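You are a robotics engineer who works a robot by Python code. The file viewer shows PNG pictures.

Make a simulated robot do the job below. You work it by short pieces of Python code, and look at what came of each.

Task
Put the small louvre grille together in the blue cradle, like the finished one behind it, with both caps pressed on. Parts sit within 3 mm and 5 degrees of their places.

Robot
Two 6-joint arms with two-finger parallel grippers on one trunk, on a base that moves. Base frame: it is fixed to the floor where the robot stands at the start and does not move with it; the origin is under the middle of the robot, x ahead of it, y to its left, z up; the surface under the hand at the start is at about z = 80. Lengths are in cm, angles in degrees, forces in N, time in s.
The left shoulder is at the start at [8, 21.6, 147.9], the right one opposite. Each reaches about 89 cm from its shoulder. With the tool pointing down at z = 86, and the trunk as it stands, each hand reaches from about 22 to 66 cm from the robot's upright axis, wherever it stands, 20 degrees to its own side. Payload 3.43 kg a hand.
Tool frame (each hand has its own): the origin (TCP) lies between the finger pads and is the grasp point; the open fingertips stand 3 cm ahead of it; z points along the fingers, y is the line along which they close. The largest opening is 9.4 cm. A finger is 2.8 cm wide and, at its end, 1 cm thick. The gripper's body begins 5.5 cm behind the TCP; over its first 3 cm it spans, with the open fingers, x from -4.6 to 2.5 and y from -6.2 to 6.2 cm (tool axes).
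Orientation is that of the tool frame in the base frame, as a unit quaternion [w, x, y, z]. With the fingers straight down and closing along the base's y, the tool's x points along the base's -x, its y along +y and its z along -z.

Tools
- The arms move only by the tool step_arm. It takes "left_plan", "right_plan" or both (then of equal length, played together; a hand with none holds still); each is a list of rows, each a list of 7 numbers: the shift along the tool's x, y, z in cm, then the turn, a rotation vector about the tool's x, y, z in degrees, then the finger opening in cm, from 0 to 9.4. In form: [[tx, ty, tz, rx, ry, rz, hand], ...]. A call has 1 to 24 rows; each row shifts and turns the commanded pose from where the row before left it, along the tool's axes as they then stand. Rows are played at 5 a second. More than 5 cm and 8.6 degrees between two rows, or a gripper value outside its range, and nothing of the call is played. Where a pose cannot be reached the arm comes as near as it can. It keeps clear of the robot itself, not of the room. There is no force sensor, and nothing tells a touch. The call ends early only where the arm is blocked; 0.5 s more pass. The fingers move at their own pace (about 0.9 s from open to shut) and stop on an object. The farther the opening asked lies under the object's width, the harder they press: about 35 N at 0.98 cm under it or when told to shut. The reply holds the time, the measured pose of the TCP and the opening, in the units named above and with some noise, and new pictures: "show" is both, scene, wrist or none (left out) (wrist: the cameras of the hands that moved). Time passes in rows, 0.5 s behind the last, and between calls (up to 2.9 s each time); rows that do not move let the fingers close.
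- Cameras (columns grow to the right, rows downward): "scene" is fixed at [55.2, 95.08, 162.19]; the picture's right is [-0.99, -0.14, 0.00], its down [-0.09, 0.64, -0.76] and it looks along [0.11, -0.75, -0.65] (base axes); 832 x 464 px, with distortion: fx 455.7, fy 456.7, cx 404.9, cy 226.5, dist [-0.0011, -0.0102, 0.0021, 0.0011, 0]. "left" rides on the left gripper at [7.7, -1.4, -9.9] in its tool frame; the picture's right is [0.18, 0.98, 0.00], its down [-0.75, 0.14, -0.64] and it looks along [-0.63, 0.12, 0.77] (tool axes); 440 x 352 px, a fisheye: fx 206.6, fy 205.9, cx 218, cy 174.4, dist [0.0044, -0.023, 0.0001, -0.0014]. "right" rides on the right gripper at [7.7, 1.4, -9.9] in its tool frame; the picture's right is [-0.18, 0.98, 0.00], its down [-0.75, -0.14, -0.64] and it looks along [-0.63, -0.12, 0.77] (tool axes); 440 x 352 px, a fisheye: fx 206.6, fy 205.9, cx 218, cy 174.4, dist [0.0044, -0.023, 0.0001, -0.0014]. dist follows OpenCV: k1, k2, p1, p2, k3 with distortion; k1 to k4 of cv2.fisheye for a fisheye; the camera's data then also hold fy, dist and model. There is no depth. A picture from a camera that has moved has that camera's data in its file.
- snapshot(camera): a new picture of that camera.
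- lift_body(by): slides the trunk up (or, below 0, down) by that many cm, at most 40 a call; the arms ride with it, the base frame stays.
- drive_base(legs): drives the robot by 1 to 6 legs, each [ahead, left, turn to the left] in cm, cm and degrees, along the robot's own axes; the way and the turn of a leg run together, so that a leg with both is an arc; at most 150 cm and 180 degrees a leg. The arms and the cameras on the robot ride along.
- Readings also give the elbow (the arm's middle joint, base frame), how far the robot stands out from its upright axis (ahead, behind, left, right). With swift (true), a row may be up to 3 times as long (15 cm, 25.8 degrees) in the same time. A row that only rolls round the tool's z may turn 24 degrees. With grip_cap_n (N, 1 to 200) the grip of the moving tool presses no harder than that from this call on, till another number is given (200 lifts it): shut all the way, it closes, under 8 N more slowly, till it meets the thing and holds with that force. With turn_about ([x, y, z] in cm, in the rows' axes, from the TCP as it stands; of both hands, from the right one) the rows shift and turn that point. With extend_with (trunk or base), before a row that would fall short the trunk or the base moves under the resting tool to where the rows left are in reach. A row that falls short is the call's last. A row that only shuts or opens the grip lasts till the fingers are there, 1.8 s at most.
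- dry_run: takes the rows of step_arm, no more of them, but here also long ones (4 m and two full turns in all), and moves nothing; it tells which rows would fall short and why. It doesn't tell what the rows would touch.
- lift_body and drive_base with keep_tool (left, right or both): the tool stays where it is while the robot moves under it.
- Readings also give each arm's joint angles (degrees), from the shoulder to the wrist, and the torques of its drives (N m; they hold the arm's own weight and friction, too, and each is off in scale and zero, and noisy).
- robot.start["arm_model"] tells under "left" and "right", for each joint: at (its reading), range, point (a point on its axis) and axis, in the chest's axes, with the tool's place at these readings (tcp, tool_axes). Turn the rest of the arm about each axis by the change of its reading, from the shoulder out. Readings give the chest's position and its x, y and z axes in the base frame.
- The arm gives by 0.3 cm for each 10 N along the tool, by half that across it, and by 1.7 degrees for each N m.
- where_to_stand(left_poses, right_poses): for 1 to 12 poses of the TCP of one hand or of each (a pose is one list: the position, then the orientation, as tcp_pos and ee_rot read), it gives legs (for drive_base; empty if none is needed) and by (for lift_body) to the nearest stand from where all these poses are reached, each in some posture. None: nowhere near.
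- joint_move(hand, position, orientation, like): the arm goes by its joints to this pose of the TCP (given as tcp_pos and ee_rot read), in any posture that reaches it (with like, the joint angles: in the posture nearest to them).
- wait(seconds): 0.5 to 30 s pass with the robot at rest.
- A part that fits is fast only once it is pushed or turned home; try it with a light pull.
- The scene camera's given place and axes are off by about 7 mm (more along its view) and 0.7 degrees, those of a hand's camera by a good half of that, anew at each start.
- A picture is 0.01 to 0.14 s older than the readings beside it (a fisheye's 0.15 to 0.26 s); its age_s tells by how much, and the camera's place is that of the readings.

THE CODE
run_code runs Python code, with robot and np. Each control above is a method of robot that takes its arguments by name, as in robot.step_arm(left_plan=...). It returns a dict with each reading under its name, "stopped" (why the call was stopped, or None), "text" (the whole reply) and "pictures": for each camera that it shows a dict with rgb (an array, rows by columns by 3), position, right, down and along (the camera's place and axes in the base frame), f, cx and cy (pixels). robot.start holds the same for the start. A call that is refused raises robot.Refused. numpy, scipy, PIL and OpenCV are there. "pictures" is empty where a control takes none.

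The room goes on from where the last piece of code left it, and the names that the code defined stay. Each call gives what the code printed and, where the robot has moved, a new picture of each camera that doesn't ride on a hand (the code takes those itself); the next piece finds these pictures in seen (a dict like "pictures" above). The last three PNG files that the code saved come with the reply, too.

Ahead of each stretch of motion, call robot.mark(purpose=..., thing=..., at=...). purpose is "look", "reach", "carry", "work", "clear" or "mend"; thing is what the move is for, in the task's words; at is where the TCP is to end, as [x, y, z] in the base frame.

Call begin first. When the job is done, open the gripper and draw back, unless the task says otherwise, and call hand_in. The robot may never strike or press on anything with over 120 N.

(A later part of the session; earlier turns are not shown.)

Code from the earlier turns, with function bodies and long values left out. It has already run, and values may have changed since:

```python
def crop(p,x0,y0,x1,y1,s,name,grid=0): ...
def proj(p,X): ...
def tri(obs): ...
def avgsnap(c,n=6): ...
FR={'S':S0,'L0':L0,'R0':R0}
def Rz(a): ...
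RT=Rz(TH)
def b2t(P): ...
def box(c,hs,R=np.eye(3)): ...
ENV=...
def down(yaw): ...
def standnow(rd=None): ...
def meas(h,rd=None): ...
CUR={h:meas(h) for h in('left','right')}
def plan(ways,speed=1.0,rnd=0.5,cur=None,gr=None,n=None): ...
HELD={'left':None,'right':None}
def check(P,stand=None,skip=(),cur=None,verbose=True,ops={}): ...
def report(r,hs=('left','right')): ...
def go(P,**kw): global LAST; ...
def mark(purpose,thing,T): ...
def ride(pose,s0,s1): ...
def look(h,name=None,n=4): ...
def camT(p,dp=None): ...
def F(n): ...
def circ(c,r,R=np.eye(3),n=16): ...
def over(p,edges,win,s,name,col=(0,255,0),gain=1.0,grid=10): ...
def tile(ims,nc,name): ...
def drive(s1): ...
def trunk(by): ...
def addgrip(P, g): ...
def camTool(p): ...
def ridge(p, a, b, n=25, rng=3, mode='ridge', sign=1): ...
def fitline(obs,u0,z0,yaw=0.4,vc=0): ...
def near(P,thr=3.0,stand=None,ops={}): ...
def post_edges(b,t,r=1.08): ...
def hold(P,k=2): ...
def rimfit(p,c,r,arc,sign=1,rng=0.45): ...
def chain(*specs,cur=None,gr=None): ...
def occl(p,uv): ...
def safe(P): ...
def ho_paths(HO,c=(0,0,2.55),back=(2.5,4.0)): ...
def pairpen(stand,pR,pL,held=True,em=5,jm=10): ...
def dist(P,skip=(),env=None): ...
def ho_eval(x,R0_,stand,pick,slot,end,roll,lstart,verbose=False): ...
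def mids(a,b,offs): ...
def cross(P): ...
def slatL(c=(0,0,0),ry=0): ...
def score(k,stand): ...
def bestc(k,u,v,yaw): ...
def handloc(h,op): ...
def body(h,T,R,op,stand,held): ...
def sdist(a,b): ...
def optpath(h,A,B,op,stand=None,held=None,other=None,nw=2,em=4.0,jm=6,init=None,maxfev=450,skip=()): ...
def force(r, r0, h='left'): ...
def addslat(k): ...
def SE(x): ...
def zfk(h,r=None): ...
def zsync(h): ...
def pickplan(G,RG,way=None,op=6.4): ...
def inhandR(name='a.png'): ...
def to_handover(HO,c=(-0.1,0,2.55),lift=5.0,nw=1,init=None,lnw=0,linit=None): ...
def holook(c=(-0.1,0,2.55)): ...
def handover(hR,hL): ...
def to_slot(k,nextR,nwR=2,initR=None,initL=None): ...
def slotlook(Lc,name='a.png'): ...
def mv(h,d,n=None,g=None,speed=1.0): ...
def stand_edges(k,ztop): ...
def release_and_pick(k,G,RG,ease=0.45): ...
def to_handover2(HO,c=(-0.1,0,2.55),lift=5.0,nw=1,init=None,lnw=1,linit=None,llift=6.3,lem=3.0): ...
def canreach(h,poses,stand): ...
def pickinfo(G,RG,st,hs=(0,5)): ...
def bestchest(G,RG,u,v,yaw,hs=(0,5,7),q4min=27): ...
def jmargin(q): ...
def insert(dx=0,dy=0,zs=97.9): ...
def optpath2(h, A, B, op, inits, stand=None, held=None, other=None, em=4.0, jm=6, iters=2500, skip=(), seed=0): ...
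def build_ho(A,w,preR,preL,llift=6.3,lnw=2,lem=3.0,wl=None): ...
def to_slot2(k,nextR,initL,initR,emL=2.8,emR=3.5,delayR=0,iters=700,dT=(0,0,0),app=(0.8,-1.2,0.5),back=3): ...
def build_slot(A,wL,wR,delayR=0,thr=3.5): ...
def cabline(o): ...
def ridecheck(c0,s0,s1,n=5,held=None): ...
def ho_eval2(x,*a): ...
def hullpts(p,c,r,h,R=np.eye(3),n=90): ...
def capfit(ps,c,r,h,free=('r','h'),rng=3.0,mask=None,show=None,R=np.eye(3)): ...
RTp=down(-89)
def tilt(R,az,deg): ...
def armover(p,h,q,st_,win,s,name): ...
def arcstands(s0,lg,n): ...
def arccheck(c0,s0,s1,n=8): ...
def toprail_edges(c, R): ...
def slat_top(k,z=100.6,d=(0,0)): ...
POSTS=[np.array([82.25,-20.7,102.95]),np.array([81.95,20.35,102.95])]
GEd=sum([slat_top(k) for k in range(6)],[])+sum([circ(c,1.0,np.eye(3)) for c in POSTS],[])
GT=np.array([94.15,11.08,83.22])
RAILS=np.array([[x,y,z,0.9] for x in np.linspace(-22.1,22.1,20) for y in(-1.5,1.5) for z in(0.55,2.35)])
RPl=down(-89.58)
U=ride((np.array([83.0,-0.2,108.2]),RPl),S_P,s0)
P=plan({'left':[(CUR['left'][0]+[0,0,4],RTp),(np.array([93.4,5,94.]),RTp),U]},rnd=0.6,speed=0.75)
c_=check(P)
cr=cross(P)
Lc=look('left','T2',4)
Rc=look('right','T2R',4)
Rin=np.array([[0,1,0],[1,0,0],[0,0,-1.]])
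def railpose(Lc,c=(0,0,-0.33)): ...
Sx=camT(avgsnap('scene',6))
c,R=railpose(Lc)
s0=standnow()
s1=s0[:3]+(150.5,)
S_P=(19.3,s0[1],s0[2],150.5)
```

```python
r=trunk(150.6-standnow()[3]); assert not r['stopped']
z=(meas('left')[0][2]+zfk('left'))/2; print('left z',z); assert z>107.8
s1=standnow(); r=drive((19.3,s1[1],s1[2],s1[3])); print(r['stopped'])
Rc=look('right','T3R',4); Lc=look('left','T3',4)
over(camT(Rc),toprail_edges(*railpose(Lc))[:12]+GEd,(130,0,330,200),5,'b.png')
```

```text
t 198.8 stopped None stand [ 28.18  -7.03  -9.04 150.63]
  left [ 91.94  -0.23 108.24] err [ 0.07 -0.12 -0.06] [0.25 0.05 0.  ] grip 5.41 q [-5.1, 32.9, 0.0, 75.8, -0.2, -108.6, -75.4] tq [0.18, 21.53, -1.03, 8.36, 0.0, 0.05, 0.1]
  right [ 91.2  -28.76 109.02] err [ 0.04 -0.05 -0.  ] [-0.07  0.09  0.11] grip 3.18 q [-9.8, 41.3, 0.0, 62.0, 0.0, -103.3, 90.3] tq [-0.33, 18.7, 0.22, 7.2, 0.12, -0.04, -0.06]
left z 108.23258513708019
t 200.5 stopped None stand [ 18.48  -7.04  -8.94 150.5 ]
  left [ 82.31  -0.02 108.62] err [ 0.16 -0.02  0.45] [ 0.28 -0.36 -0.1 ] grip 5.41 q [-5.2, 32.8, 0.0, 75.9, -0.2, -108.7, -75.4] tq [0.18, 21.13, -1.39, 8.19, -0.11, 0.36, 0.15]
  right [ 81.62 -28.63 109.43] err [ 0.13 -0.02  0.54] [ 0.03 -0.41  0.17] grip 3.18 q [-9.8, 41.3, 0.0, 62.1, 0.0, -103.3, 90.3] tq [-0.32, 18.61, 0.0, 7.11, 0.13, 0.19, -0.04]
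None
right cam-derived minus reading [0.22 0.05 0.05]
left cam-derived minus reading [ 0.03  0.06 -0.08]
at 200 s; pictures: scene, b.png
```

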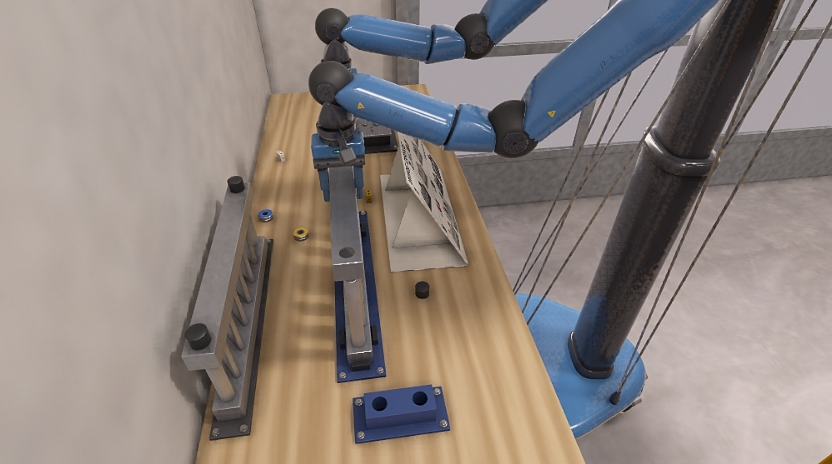

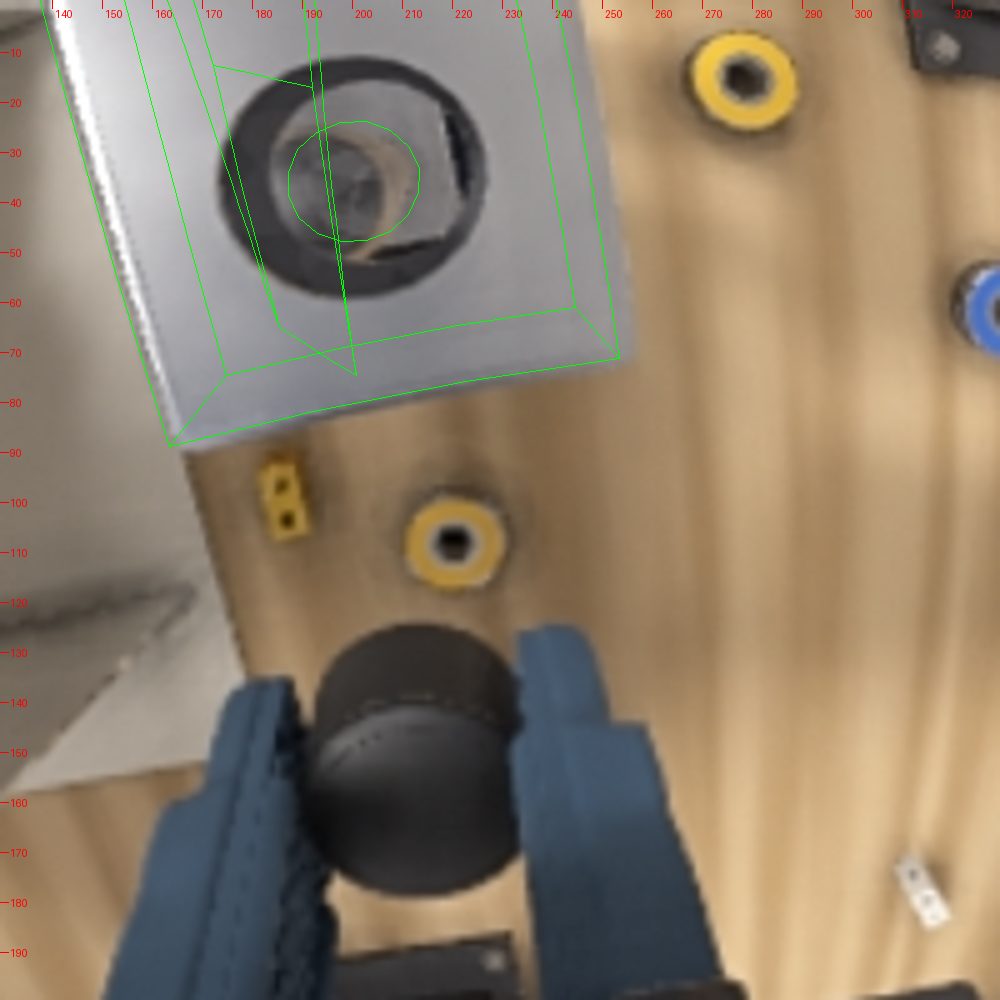

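```python
for h in CUR: CUR[h]=(CUR[h][0]+[0.85,0,0.03],CUR[h][1])
TT=np.array([82.1,-0.2,107.1])
P=plan({'left':[(TT,RPl)]},n=4); safe(P); r=go(hold(P,4)); r0=r; report(r,['right'])
Rc=look('right','T4R',6); Lc=look('left','T4',4); Sx=camT(avgsnap('scene',8)); c,R=railpose(Lc)
print('left hole pred',c+R@[0,20.55,0],'seen',rimfit(Sx,c+R@[0,20.55,0],1.26,(0,354),1))
print('right hole pred',c+R@[0,-20.55,0],'seen',rimfit(camT(Rc),c+R@[0,-20.55,0],1.28,(0,354),1))
over(camT(Rc),circ(POSTS[0],1.0,np.eye(3))+circ(c+R@[0,-20.55,0],1.28,R)+circ(c+R@[0,-20.55,-3.55],1.28,R),(150,0,240,80),12,'b.png')
over(Sx,toprail_edges(c,R)+circ(POSTS[1],1.0,np.eye(3))+post_edges(np.array([81.95,20.35,84.6]),POSTS[1]) if 0 else toprail_edges(c,R)+circ(POSTS[1],1.0,np.eye(3)),(315,230,385,310),12,'a.png')
```

```text
t 202.4 stopped None stand [ 19.31  -6.97  -8.94 150.64]
  left [ 81.89  -0.26 107.23] err [-0.21 -0.06  0.13] [0.18 0.14 0.09] grip 5.41 q [-5.6, 31.1, 0.0, 77.0, -0.2, -108.1, -75.0] tq [-0.02, 20.75, -1.04, 8.14, -0.02, 0.09, 0.09]
t 202.4 stopped None stand [ 19.31  -6.97  -8.94 150.64]
  right [ 82.2  -28.71 108.9 ] err [-0.14 -0.1  -0.02] [0.02 0.16 0.08] grip 3.18 q [-9.8, 41.4, 0.0, 62.0, 0.0, -103.4, 90.3] tq [-0.56, 18.95, 0.25, 7.05, 0.15, 0.04, -0.05]
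right cam-derived minus reading [0.14 0.15 0.29]
left cam-derived minus reading [ 0.09 -0.03 -0.07]
left hole pred [ 81.75  20.27 107.61] seen (array([ 81.79,  20.17, 107.61]), 0.058)
right hole pred [ 82.12 -20.83 107.44] seen (array([ 82.19, -20.81, 107.44]), 0.036)
at 202 s; pictures: scene, b.png, a.png
```

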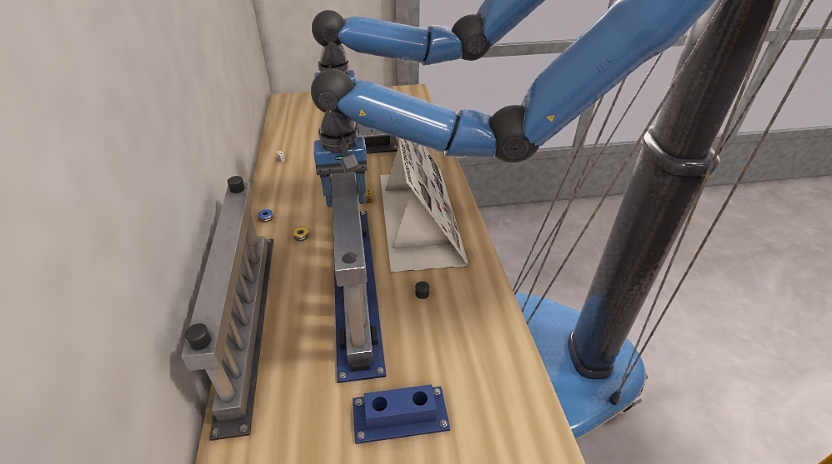

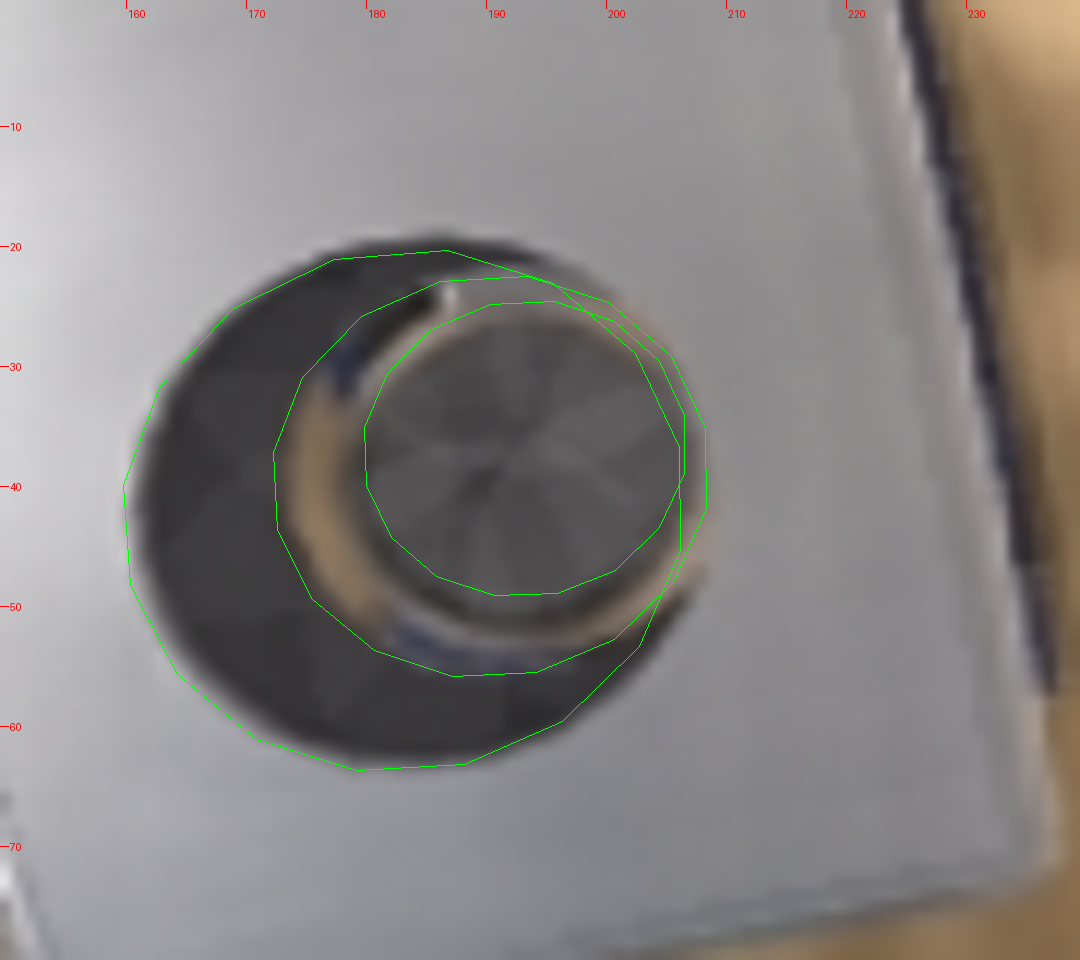

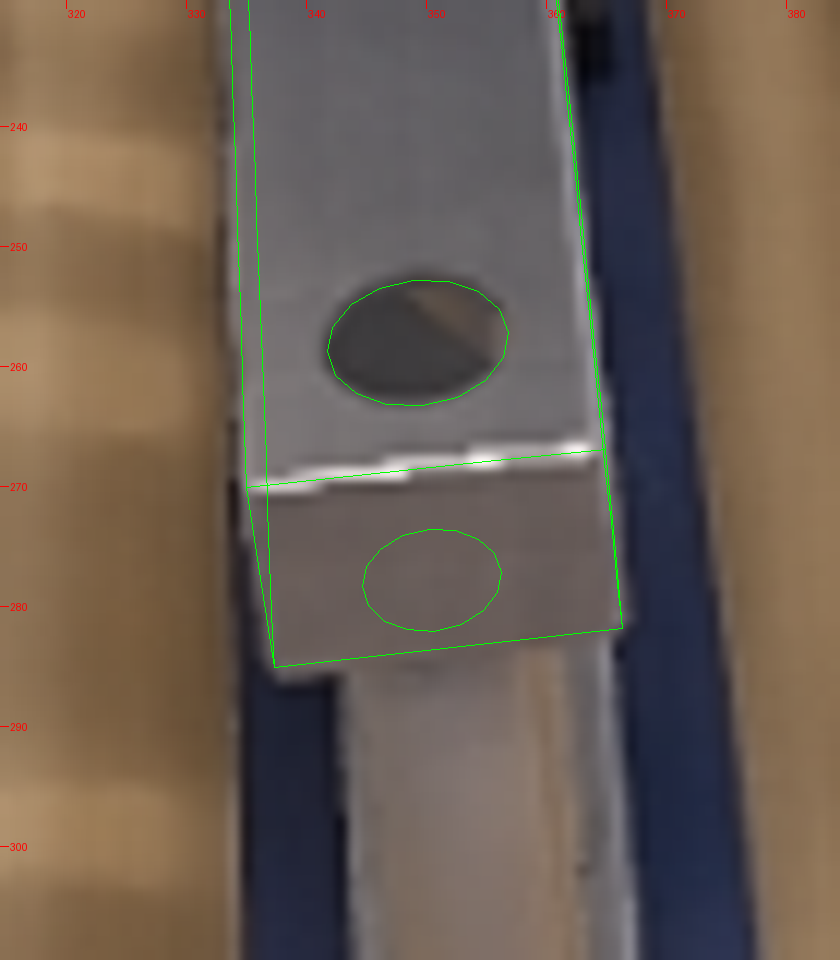

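```python
T,R=CUR['left']; R1=Rz(-0.13)@R; T1=T+[0.12,0.04,0]
P=plan({'left':[(T1+[0,0,-0.5],R1),(T1+[0,0,-2.2],R1)]},n=5,rnd=0.1); safe(P)
r=go(hold(P,1)); print(force(r,r0),zfk('left'))
def raillook():
    global Rc,Lc,Sx
    Rc=look('right',None,4); Lc=look('left',None,4); Sx=camT(avgsnap('scene',6)); c,R=railpose(Lc)
    print('rail',c.round(2),'left hole pred',(c+R@[0,20.55,0]).round(2),'seen',rimfit(Sx,c+R@[0,20.55,0],1.26,(0,354),1))
    a=over(camT(Rc),circ(POSTS[0],1.0,np.eye(3))+toprail_edges(c,R)[12:26],(140,0,250,100),7,'t.png')
    b=over(Sx,toprail_edges(c,R),(315,230,385,330),7,'t.png'); d=over(camTool(Lc),toprail_edges(np.array([0,0,-0.33]),Rin),(110,0,330,235),3,'t.png'); tile([a,b,d],3,'a.png')
raillook()
```

```text
t 203.6 stopped None stand [ 19.3   -6.97  -8.94 150.64]
  left [ 82.07  -0.26 104.99] err [-0.15 -0.1   0.09] [0.18 0.14 0.22] grip 5.41 q [-5.5, 30.6, 0.0, 73.7, -0.2, -104.3, -75.1] tq [0.3, 20.61, -0.96, 8.24, -0.07, 0.11, 0.08]
(np.float64(-0.0), np.float64(0.3)) 104.91450407746417
right cam-derived minus reading [0.15 0.15 0.29]
left cam-derived minus reading [ 0.06  0.08 -0.07]
rail [ 82.1   -0.22 105.29] left hole pred [ 81.91  20.32 105.36] seen (array([ 81.9 ,  20.24, 105.36]), 0.101)
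at 204 s; pictures: scene, t.png
```

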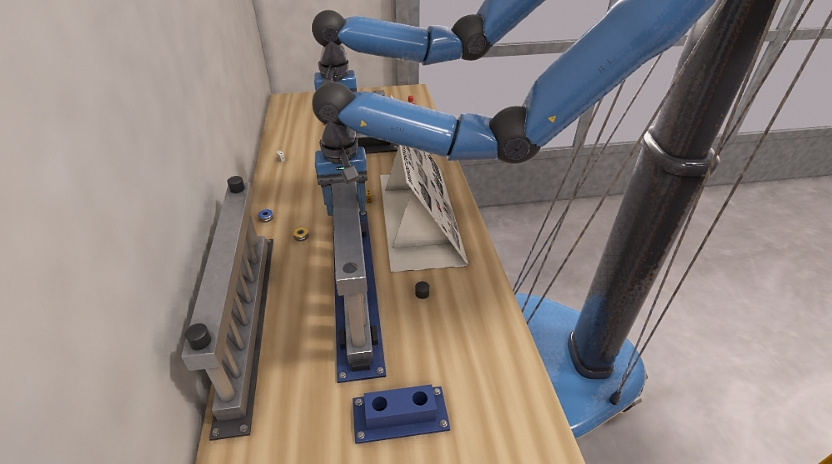

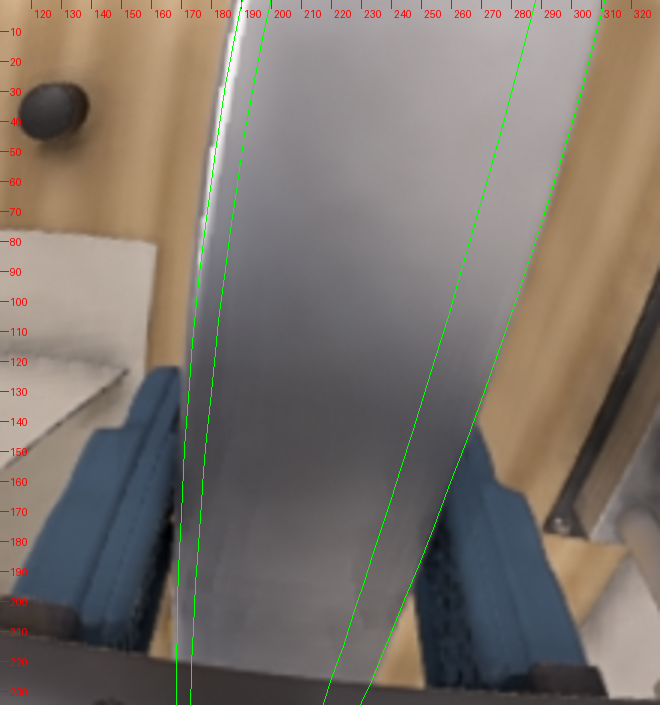

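```python
def raillook():
    global Rc,Lc,Sx
    Rc=look('right',None,4); Lc=look('left',None,4); Sx=camT(avgsnap('scene',6)); c,R=railpose(Lc)
    print('rail',c.round(2),'left hole pred',(c+R@[0,20.55,0]).round(2))
    a=over(camT(Rc),circ(c+R@[0,-20.55,0],1.28,R),(140,0,240,100),6,'t.png')
    b=over(Sx,toprail_edges(c,R),(305,230,405,330),6,'t.png'); d=over(camTool(Lc),toprail_edges(np.array([0,0,-0.33]),Rin),(120,0,320,200),3,'t.png'); tile([a,b,d],3,'a.png')
raillook()
```

```text
right cam-derived minus reading [0.15 0.15 0.29]
left cam-derived minus reading [ 0.06  0.08 -0.07]
rail [ 82.1   -0.22 105.29] left hole pred [ 81.91  20.32 105.36]
at 204 s; pictures: t.png, a.png
```

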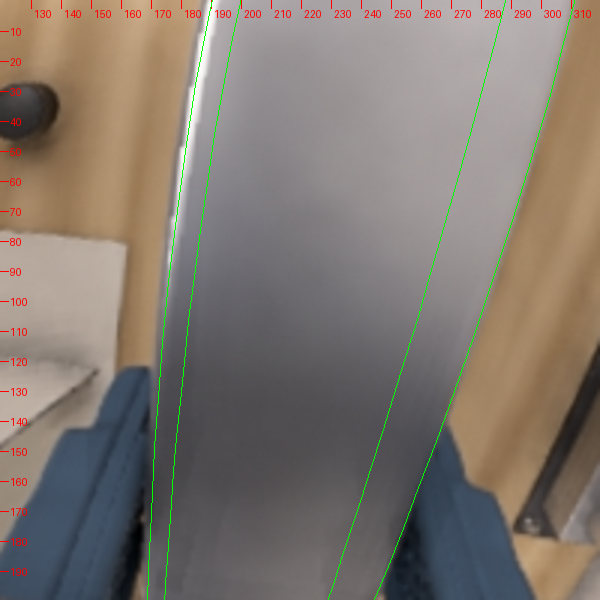

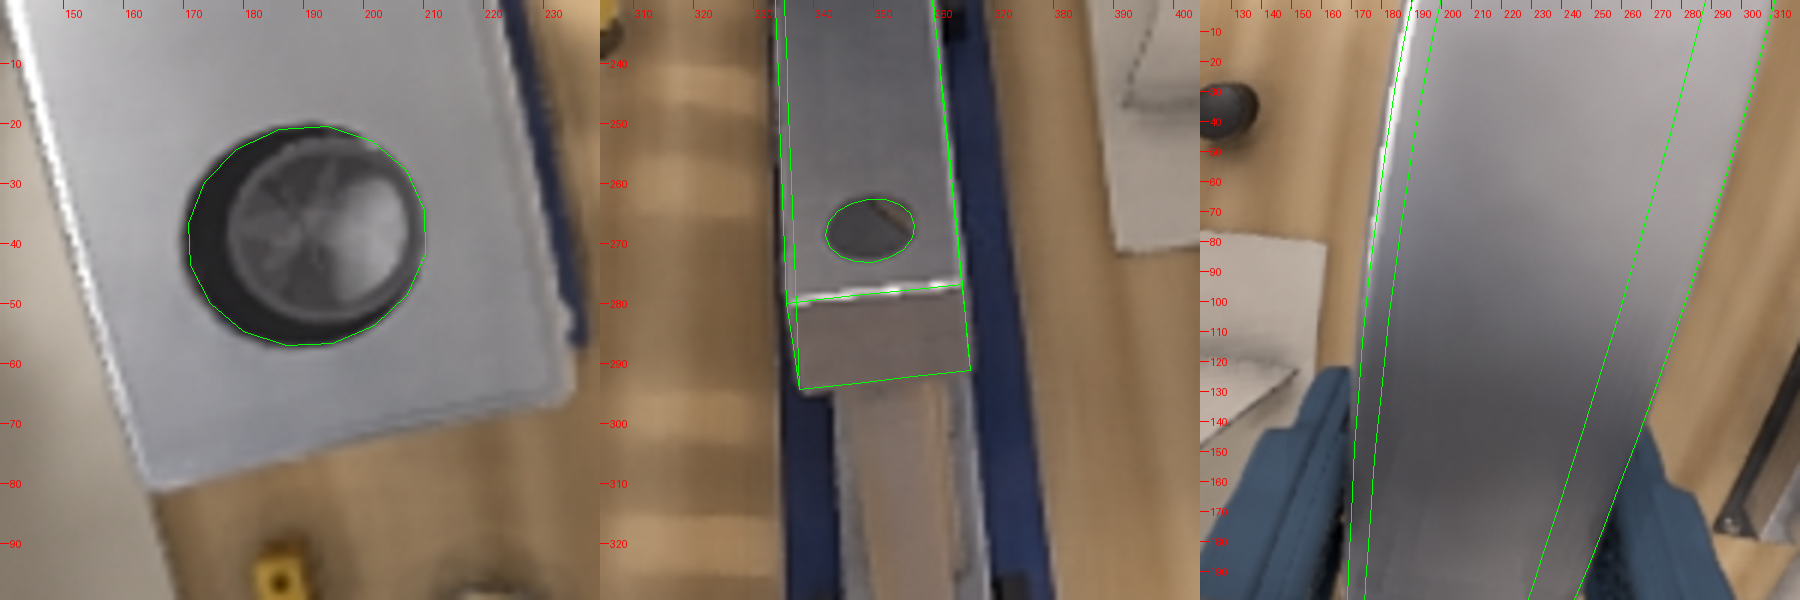

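```python
r=go(hold(safe(mv('left',[0.02,0.02,-2.0],n=6)),1)); print(force(r,r0),zfk('left')); raillook()
```

```text
t 205.1 stopped None stand [ 19.3   -6.97  -8.94 150.64]
  left [ 82.1   -0.21 102.99] err [-0.14 -0.07  0.09] [0.18 0.14 0.22] grip 5.41 q [-5.5, 30.2, 0.0, 70.8, -0.2, -101.0, -75.1] tq [0.03, 20.74, -1.26, 8.07, -0.14, 0.06, 0.11]
(np.float64(0.7), np.float64(0.1)) 102.93300982001847
right cam-derived minus reading [0.14 0.14 0.29]
left cam-derived minus reading [ 0.04 -0.14 -0.04]
rail [ 82.12  -0.28 103.3 ] left hole pred [ 81.92  20.27 103.37]
at 205 s; pictures: scene, t.png, a.png
```

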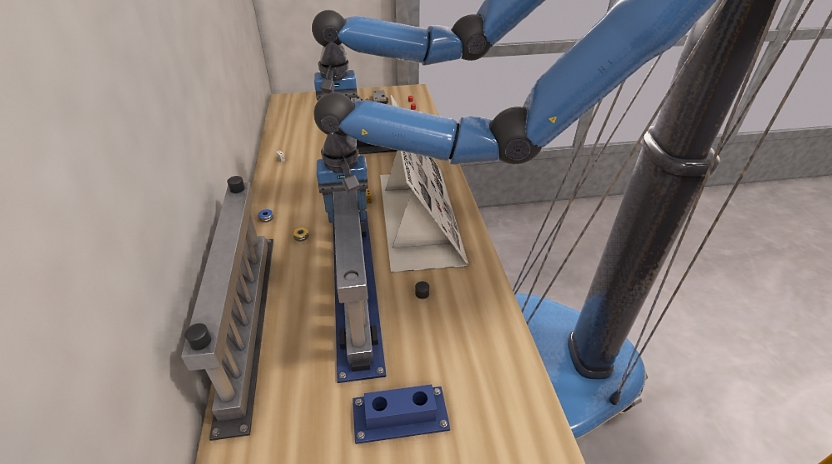

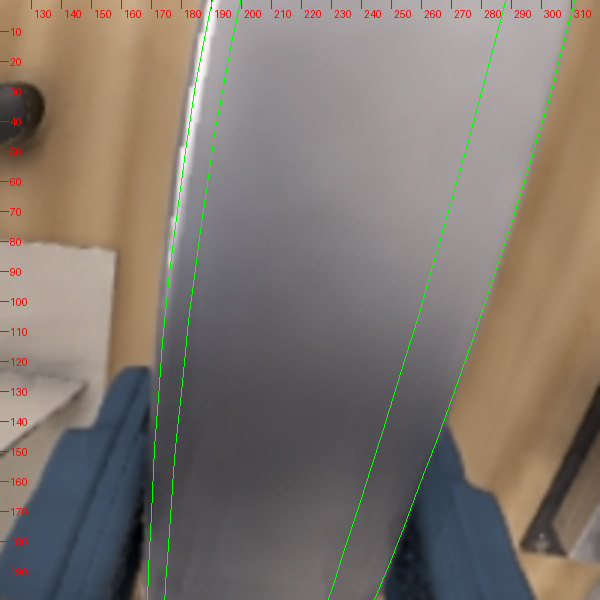

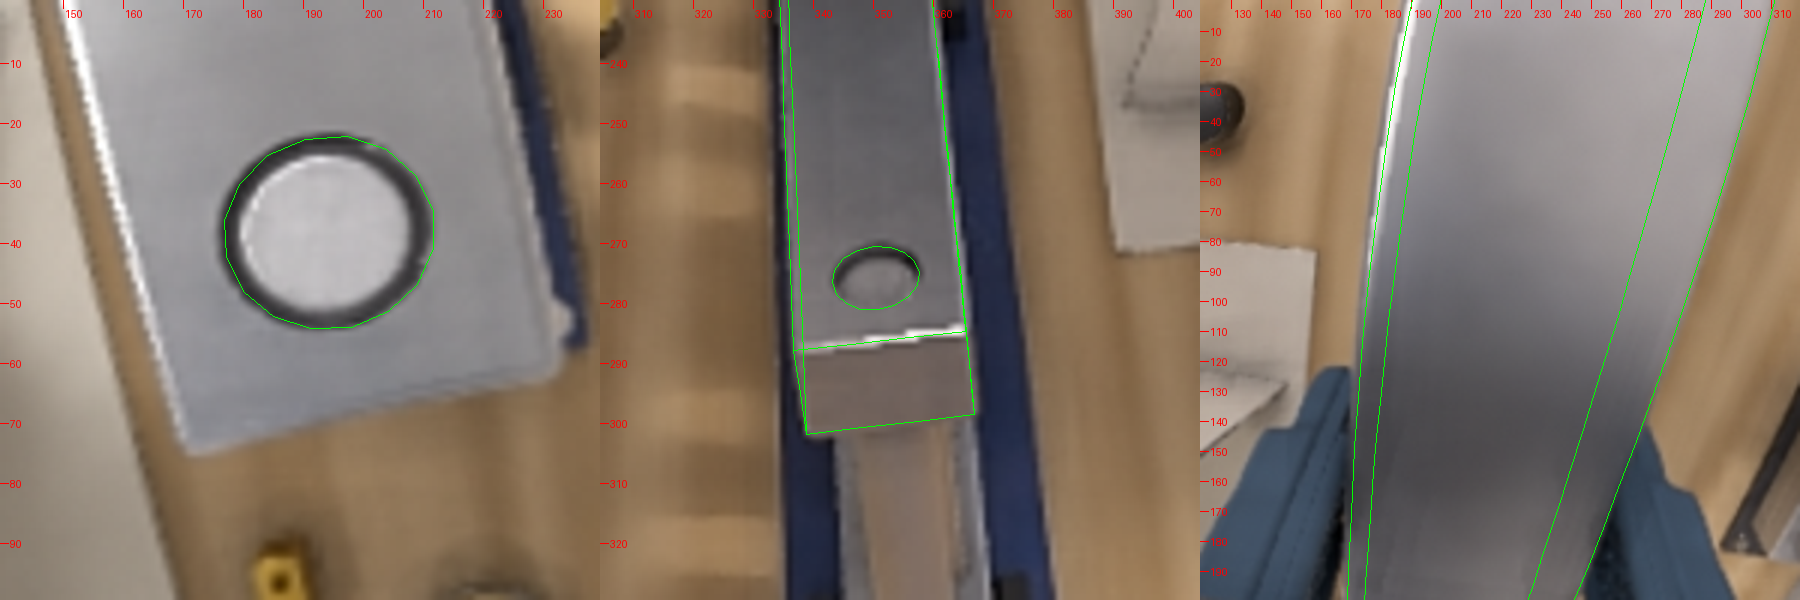

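```python
r=go(hold(safe(mv('left',[0,0,-2.3],n=5)),1)); print(force(r,r0),zfk('left')); raillook()
```

```text
t 206.5 stopped None stand [ 19.28  -6.98  -8.94 150.64]
  left [ 82.03  -0.25 100.71] err [-0.21 -0.11  0.11] [0.09 0.07 0.22] grip 5.41 q [-5.5, 30.0, 0.0, 67.0, -0.1, -97.0, -75.1] tq [0.27, 19.64, -0.89, 7.8, -0.11, 0.08, 0.13]
(np.float64(1.6), np.float64(2.1)) 100.62848528663694
right cam-derived minus reading [0.14 0.14 0.28]
left cam-derived minus reading [ 0.06 -0.05 -0.09]
rail [ 82.06  -0.27 101.  ] left hole pred [ 81.88  20.28 101.05]
at 206 s; pictures: scene, t.png, a.png
```

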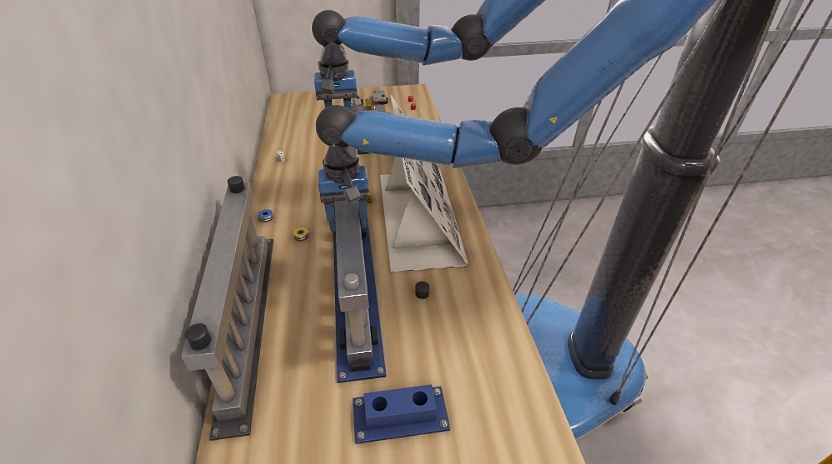

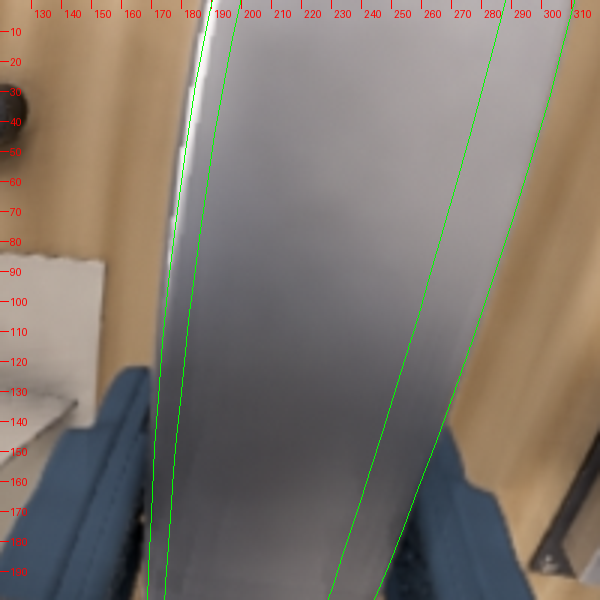

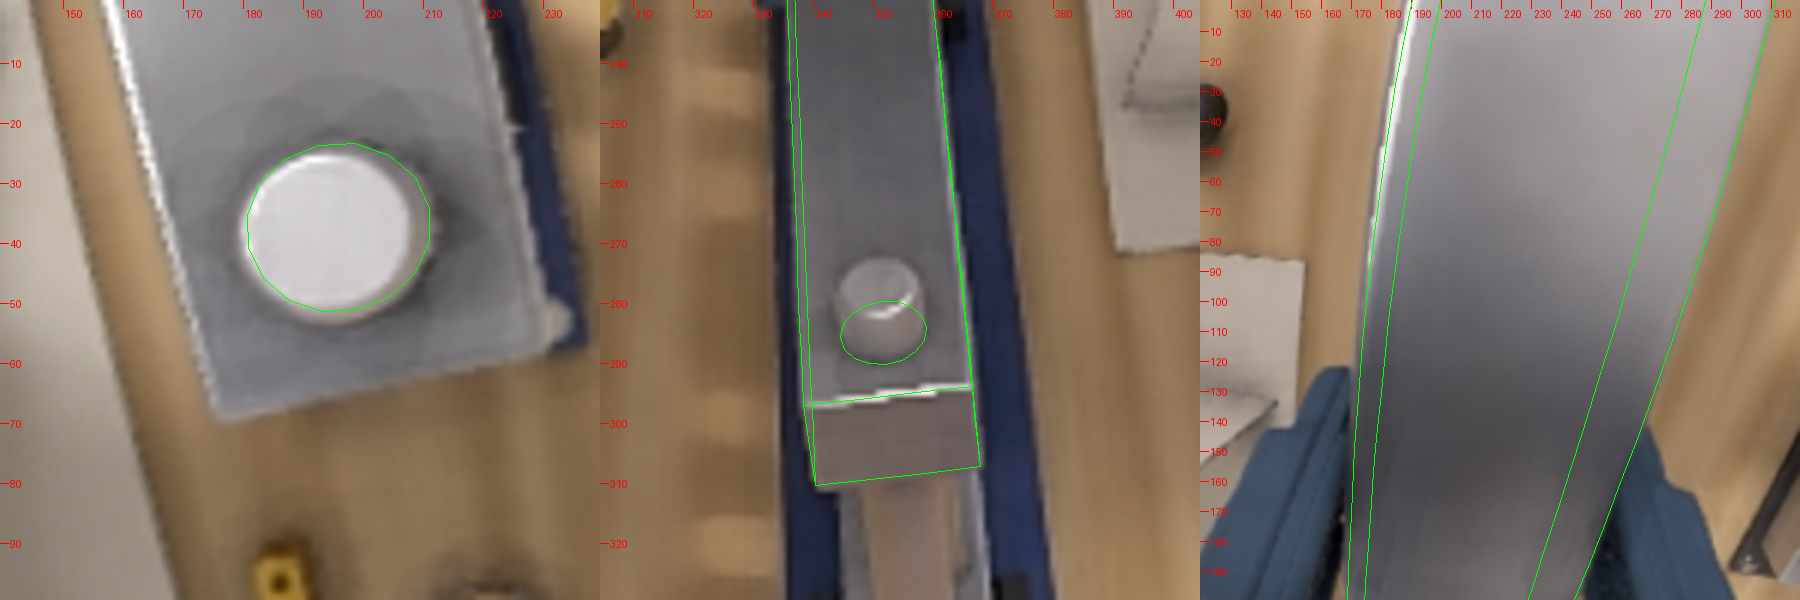

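```python
pS=F('S7'); pG=F('G1')
X,res=tri([(pS,np.array([235.5,181.5])),(pG,np.array([60+817/3,628/3]))]); print(X,res)
ims=[]
for nm,p in FR.items():
    if p['cam']=='scene': continue
    p=F(nm)
    for c in (np.array([106.1,-12.3,102.2]),np.array([106.1,28.8,102.2])):
        d=c-p['position']; uv=proj(p,c)
        if d@p['along']>0 and 10<uv[0]<430 and 10<uv[1]<340 and np.hypot(uv[0]-218,uv[1]-174)<205 and not occl(p,uv[None])[0]: print(nm,c[1],uv.round(),np.linalg.norm(d).round())
a=crop(pS,215,165,260,210,12,'t.png',10); b=crop(pG,305,180,350,225,12,'t.png',10); c=crop(pS,175,315,225,375,9,'t.png',10); tile([a,b,c],3,'a.png')
```

```text
[106.19 -12.48 102.96] [array([-0.5, -0.6]), array([-0.1, -1. ])]
R0 -12.3 [387. 264.] 71.0
R1 28.8 [394. 252.] 97.0
G1 -12.3 [331. 204.] 35.0
at 206 s; pictures: t.png, a.png
```

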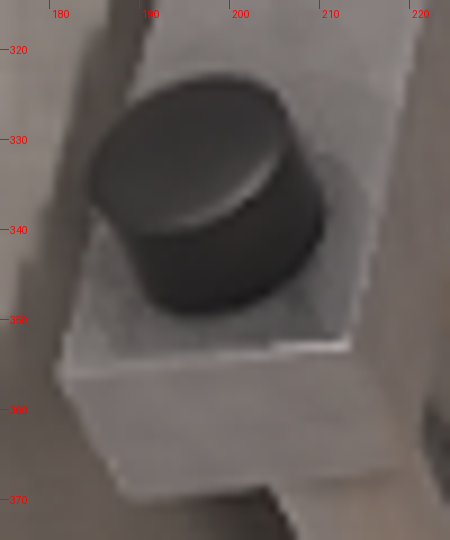

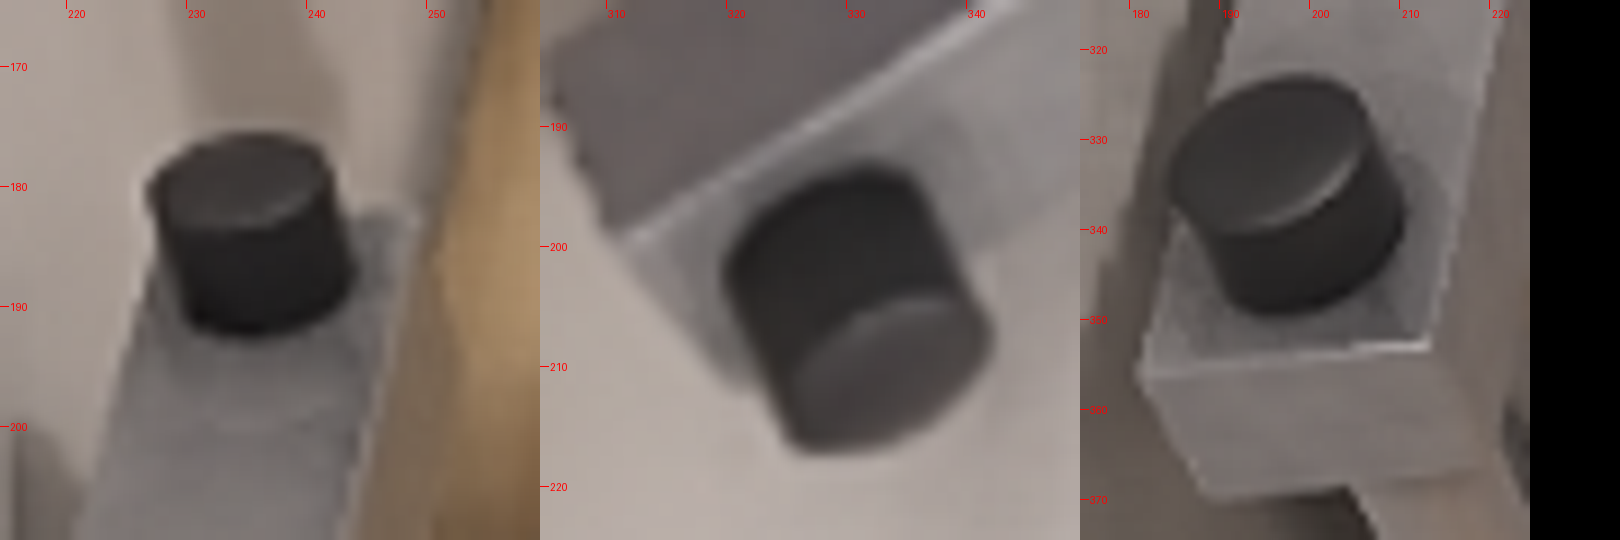

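```python
xm=capfit([pS,pG],np.array([106.15,-12.5,101.0]),1.62,2.3,free=('z',))
xm2=capfit([pS,pG],np.array([106.15,-12.5,101.0]),1.62,2.3,free=('z','r','h'))
obs=[]
for nm,v0,v1 in (('G1',-13,8),('G3',-3,12),('S7',-12,30),('T4',-5,10),('T3',-5,10)):
    p=F(nm) if nm!='T3' else None
    if p is None: continue
    a,b=np.array([103.72,v0,101.0]),np.array([103.72,v1,101.0]); uv=ridge(p,a,b,20,4,'ridge' if nm!='S7' else 'edge',0)
    if len(uv) and nm!='S7': uv=uv[(np.hypot(uv[:,0]-218,uv[:,1]-174)<210)&(uv[:,1]>3)&~occl(p,uv)]
    print(nm,len(uv)); 
    if len(uv)>3 and nm!='T4': obs.append((p,uv))
fitline(obs,103.7,101,0,8)
print('corner',tri([(pS,np.array([249.0,182.2])),(pG,np.array([311.3,199.3]))]))
```

```text
cap [106.32 -12.5  101.03   1.62   2.3 ] med res 0.25 [60, 60]
cap [106.33 -12.5  100.95   1.62   2.47] med res 0.26 [60, 60]
G1 20
G3 9
S7 20
T4 18
[103.53 101.12   0.44] rms 0.53
corner (array([103.92, -14.76, 100.8 ]), [array([-0., -0.]), array([-0. , -0.1])])
at 206 s; pictures: none, as the robot has not moved
```

```python
mark('work','top rail',CUR['left'][0]-[0,0,0.1])
r=go(hold(safe(mv('left',[0,0,-0.6],n=2)),1)); print(force(r,r0),zfk('left')); raillook()
p=camT(Rc); print('post top',rimfit(p,np.array([82.25,-20.85,102.95]),1.1,(0,354),-1,0.3),'right TCP',b2t(Rc['T']),CUR['right'][0])
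print('left post top',rimfit(Sx,POSTS[1],1.0,(0,354),-1,0.3))
```

```text
t 207.2 stopped None stand [ 19.12  -7.    -8.94 150.61]
  left [ 82.09  -0.21 100.36] err [-0.15 -0.07  0.36] [ 0.16 -0.02  0.13] grip 5.41 q [-5.5, 30.1, 0.0, 66.2, -0.1, -96.2, -75.1] tq [0.38, 17.21, -0.95, 6.89, -0.01, -0.04, 0.17]
(np.float64(4.4), np.float64(6.7)) 100.27518626826718
right cam-derived minus reading [0.22 0.26 0.09]
left cam-derived minus reading [ 0.03 -0.1  -0.04]
rail [ 82.11  -0.26 100.67] left hole pred [ 81.94  20.29 100.72]
post top (array([ 82.3 , -20.92, 102.95]), 0.04) right TCP [ 82.21 -28.72 109.18] [ 82.34 -28.61 108.92]
left post top (array([ 81.89,  20.25, 102.95]), 0.045)
at 207 s; pictures: scene, t.png, a.png
```

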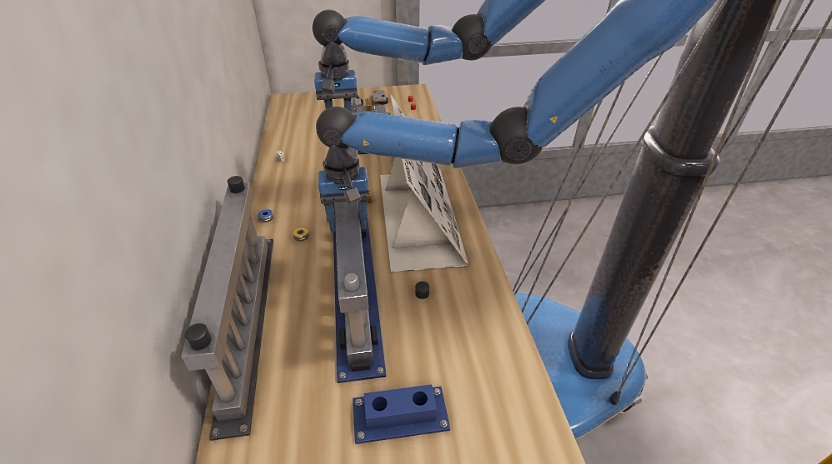

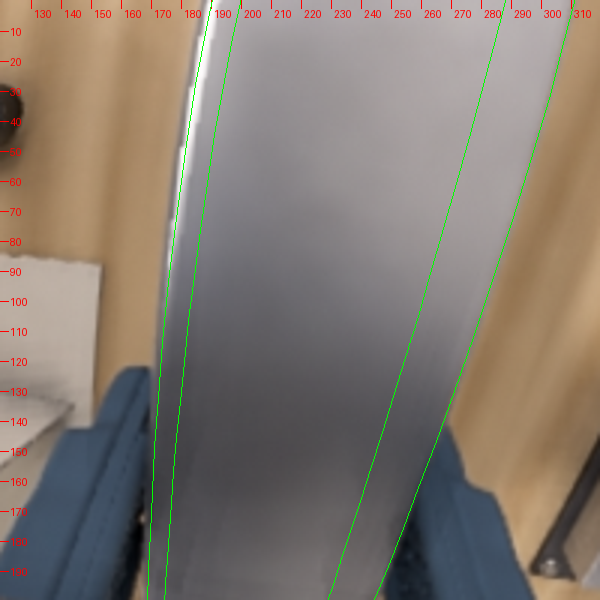

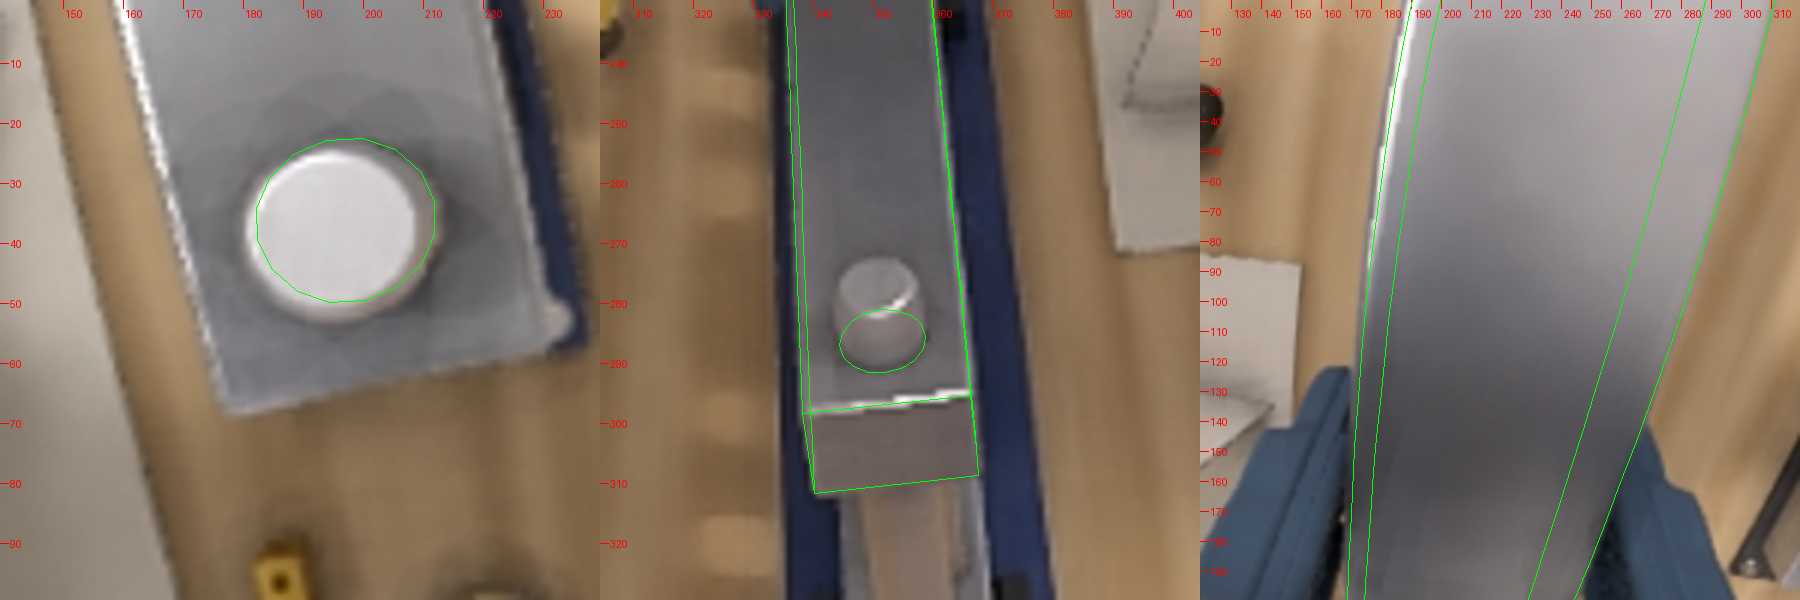

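```python
r=go(hold(safe(mv('left',[0,0,-0.55],n=2)),1)); print(force(r,r0),zfk('left')); raillook()
```

```text
t 207.8 stopped None stand [ 18.88  -7.01  -8.93 150.65]
  left [ 82.08  -0.21 100.35] err [-0.16 -0.07  0.9 ] [ 0.16 -0.02  0.13] grip 5.41 q [-5.5, 30.4, 0.0, 65.5, -0.1, -95.8, -75.2] tq [0.03, 11.41, -1.0, 3.56, 0.01, 0.19, 0.14]
(np.float64(14.8), np.float64(17.7)) 100.16436593231867
right cam-derived minus reading [0.18 0.03 0.06]
left cam-derived minus reading [ 0.04 -0.1  -0.04]
rail [ 82.1   -0.26 100.66] left hole pred [ 81.93  20.29 100.71]
at 208 s; pictures: scene, t.png, a.png
```

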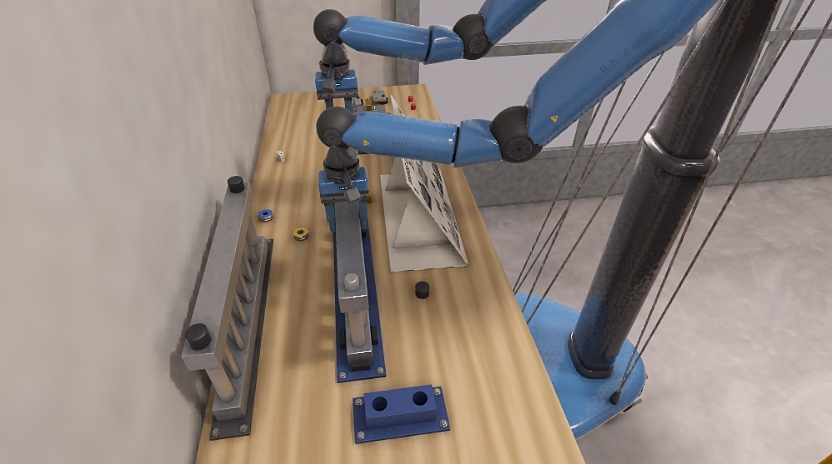

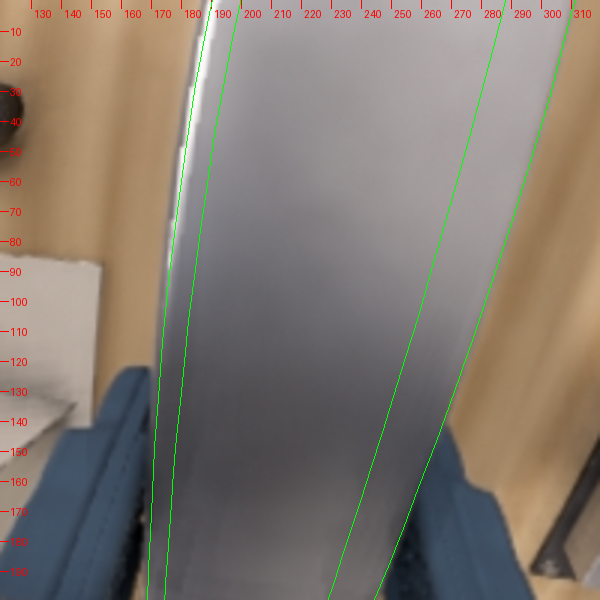

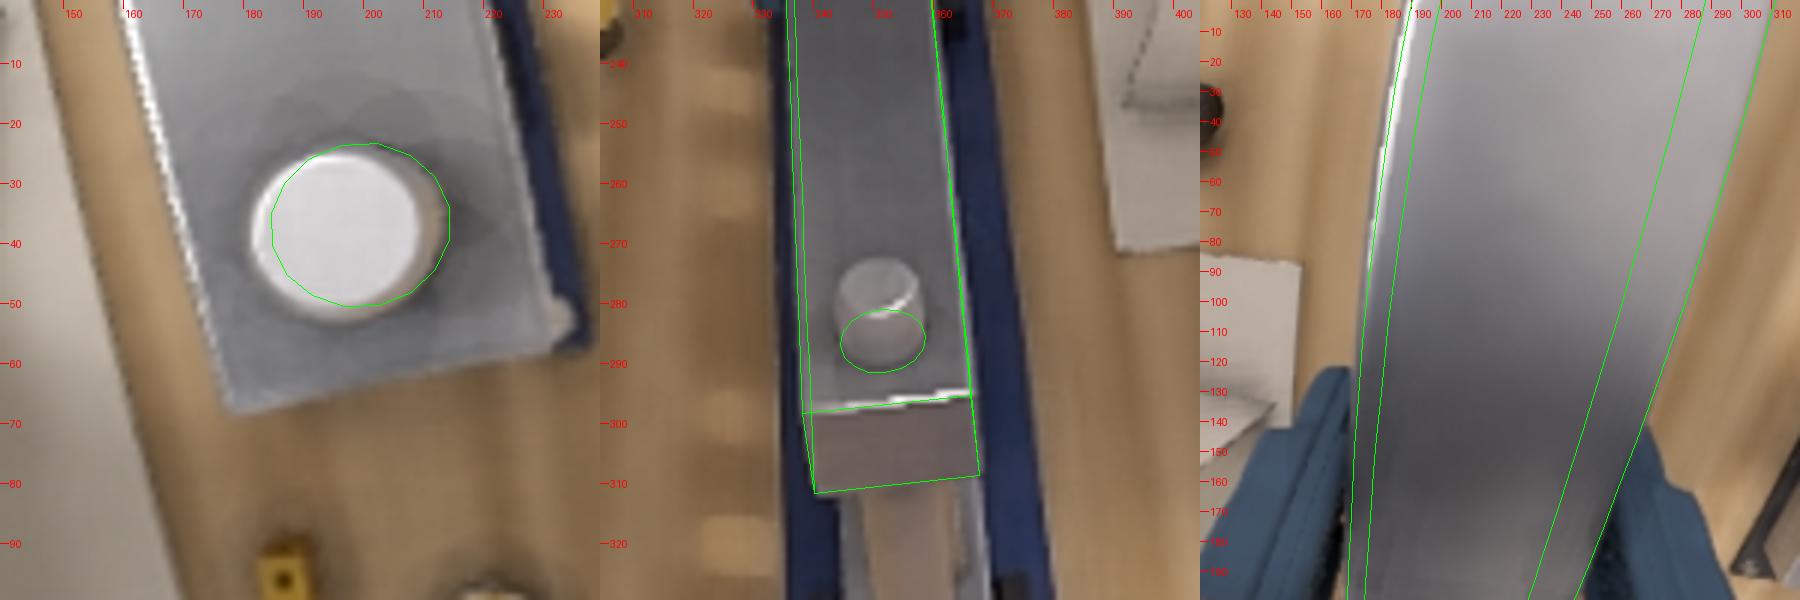

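```python
ENV['toprail']=box(np.array([82.1,-0.25,98.9]),[2.43,23,1.78],Rz(0.4)); HELD['left']=None
G1_=np.array([66.78,5.52,83.3]); R1_c=down(-89.6)
T,R=CUR['left']; T=T+[0,0,0.78]; AL=(T+[0,0,4.8],R)
wl=optpath2('left',AL,(G1_+[0,0.5,6.5],R1_c),7.2,[[[0,3,3],[-1,3,3]],[[-1,4,5],[-2,4,4]]],em=3.0,iters=700)
L_=[(T+[0,0,4.8*f],R,7.2) for f in (0.2,0.65,1.0)]+plan({'left':wl},rnd=0.4,cur={'left':AL},gr={'left':7.2})['left']
L_=[(a,b,7.2 if i<7 else 4.8) for i,(a,b,g_) in enumerate(L_)]
TR,RR=CUR['right']; TC2=np.array([TR[0]-0.02,TR[1]+7.79,107.0])
R_=plan({'right':[(TC2+[0,-1.5,0.5],RR),(TC2,RR)]},rnd=0.4,n=7)['right']
P0={'left':[(T,R,0),(T,R,7.2)]}
P={'left':L_,'right':R_+[R_[-1]]*(len(L_)-len(R_))}
c_=check(P); near(P,3); cross(P); print([p[0].round(0).tolist() for p in P['left']])
safe({'left':P0['left']+P['left'],'right':[CUR['right']+(0,)]*2+P['right']})
```

```text
left path cost 8.1 (straight 4.8) it 352 [[78.0, 4.0, 110.0], [70.0, 7.0, 101.0]]
left joint (7.6, 'j6', 5) arm (4.83, 'sheet', 11) hand (1.03, 'toprail', 0) held (99,) dq 12 q [ -2.   3.   0.  86.  -0. -89. -79.]
right joint (13.0, 'j6', 0) arm (14.66, 'sheet', 6) hand (1.0, 'postR', 6) held (0.15, 'postR', 6) dq 2 q [-17.  43.   0.  54.   0. -98.  98.]
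rows 12 between arms 8.6
left near {('hand', 'slat2'): (1.98, 0), ('hand', 'slat3'): (1.73, 0), ('hand', 'toprail'): (1.03, 0)}
right near {('hand', 'postR'): (1.0, 6), ('held', 'postR'): (0.15, 6), ('held', 'toprail'): (2.47, 6)}
held part to other hand [21.9, 21.2, 20.1, 19.3, 20.0, 21.6, 22.0, 23.2, 24.0, 24.3, 24.5, 24.7]
[[82.0, -0.0, 101.0], [82.0, -0.0, 103.0], [82.0, -0.0, 105.0], [82.0, 0.0, 106.0], [80.0, 2.0, 108.0], [77.0, 4.0, 109.0], [74.0, 5.0, 106.0], [71.0, 6.0, 102.0], [69.0, 6.0, 98.0], [68.0, 6.0, 94.0], [67.0, 6.0, 91.0], [67.0, 6.0, 90.0]]
at 208 s; pictures: scene
```

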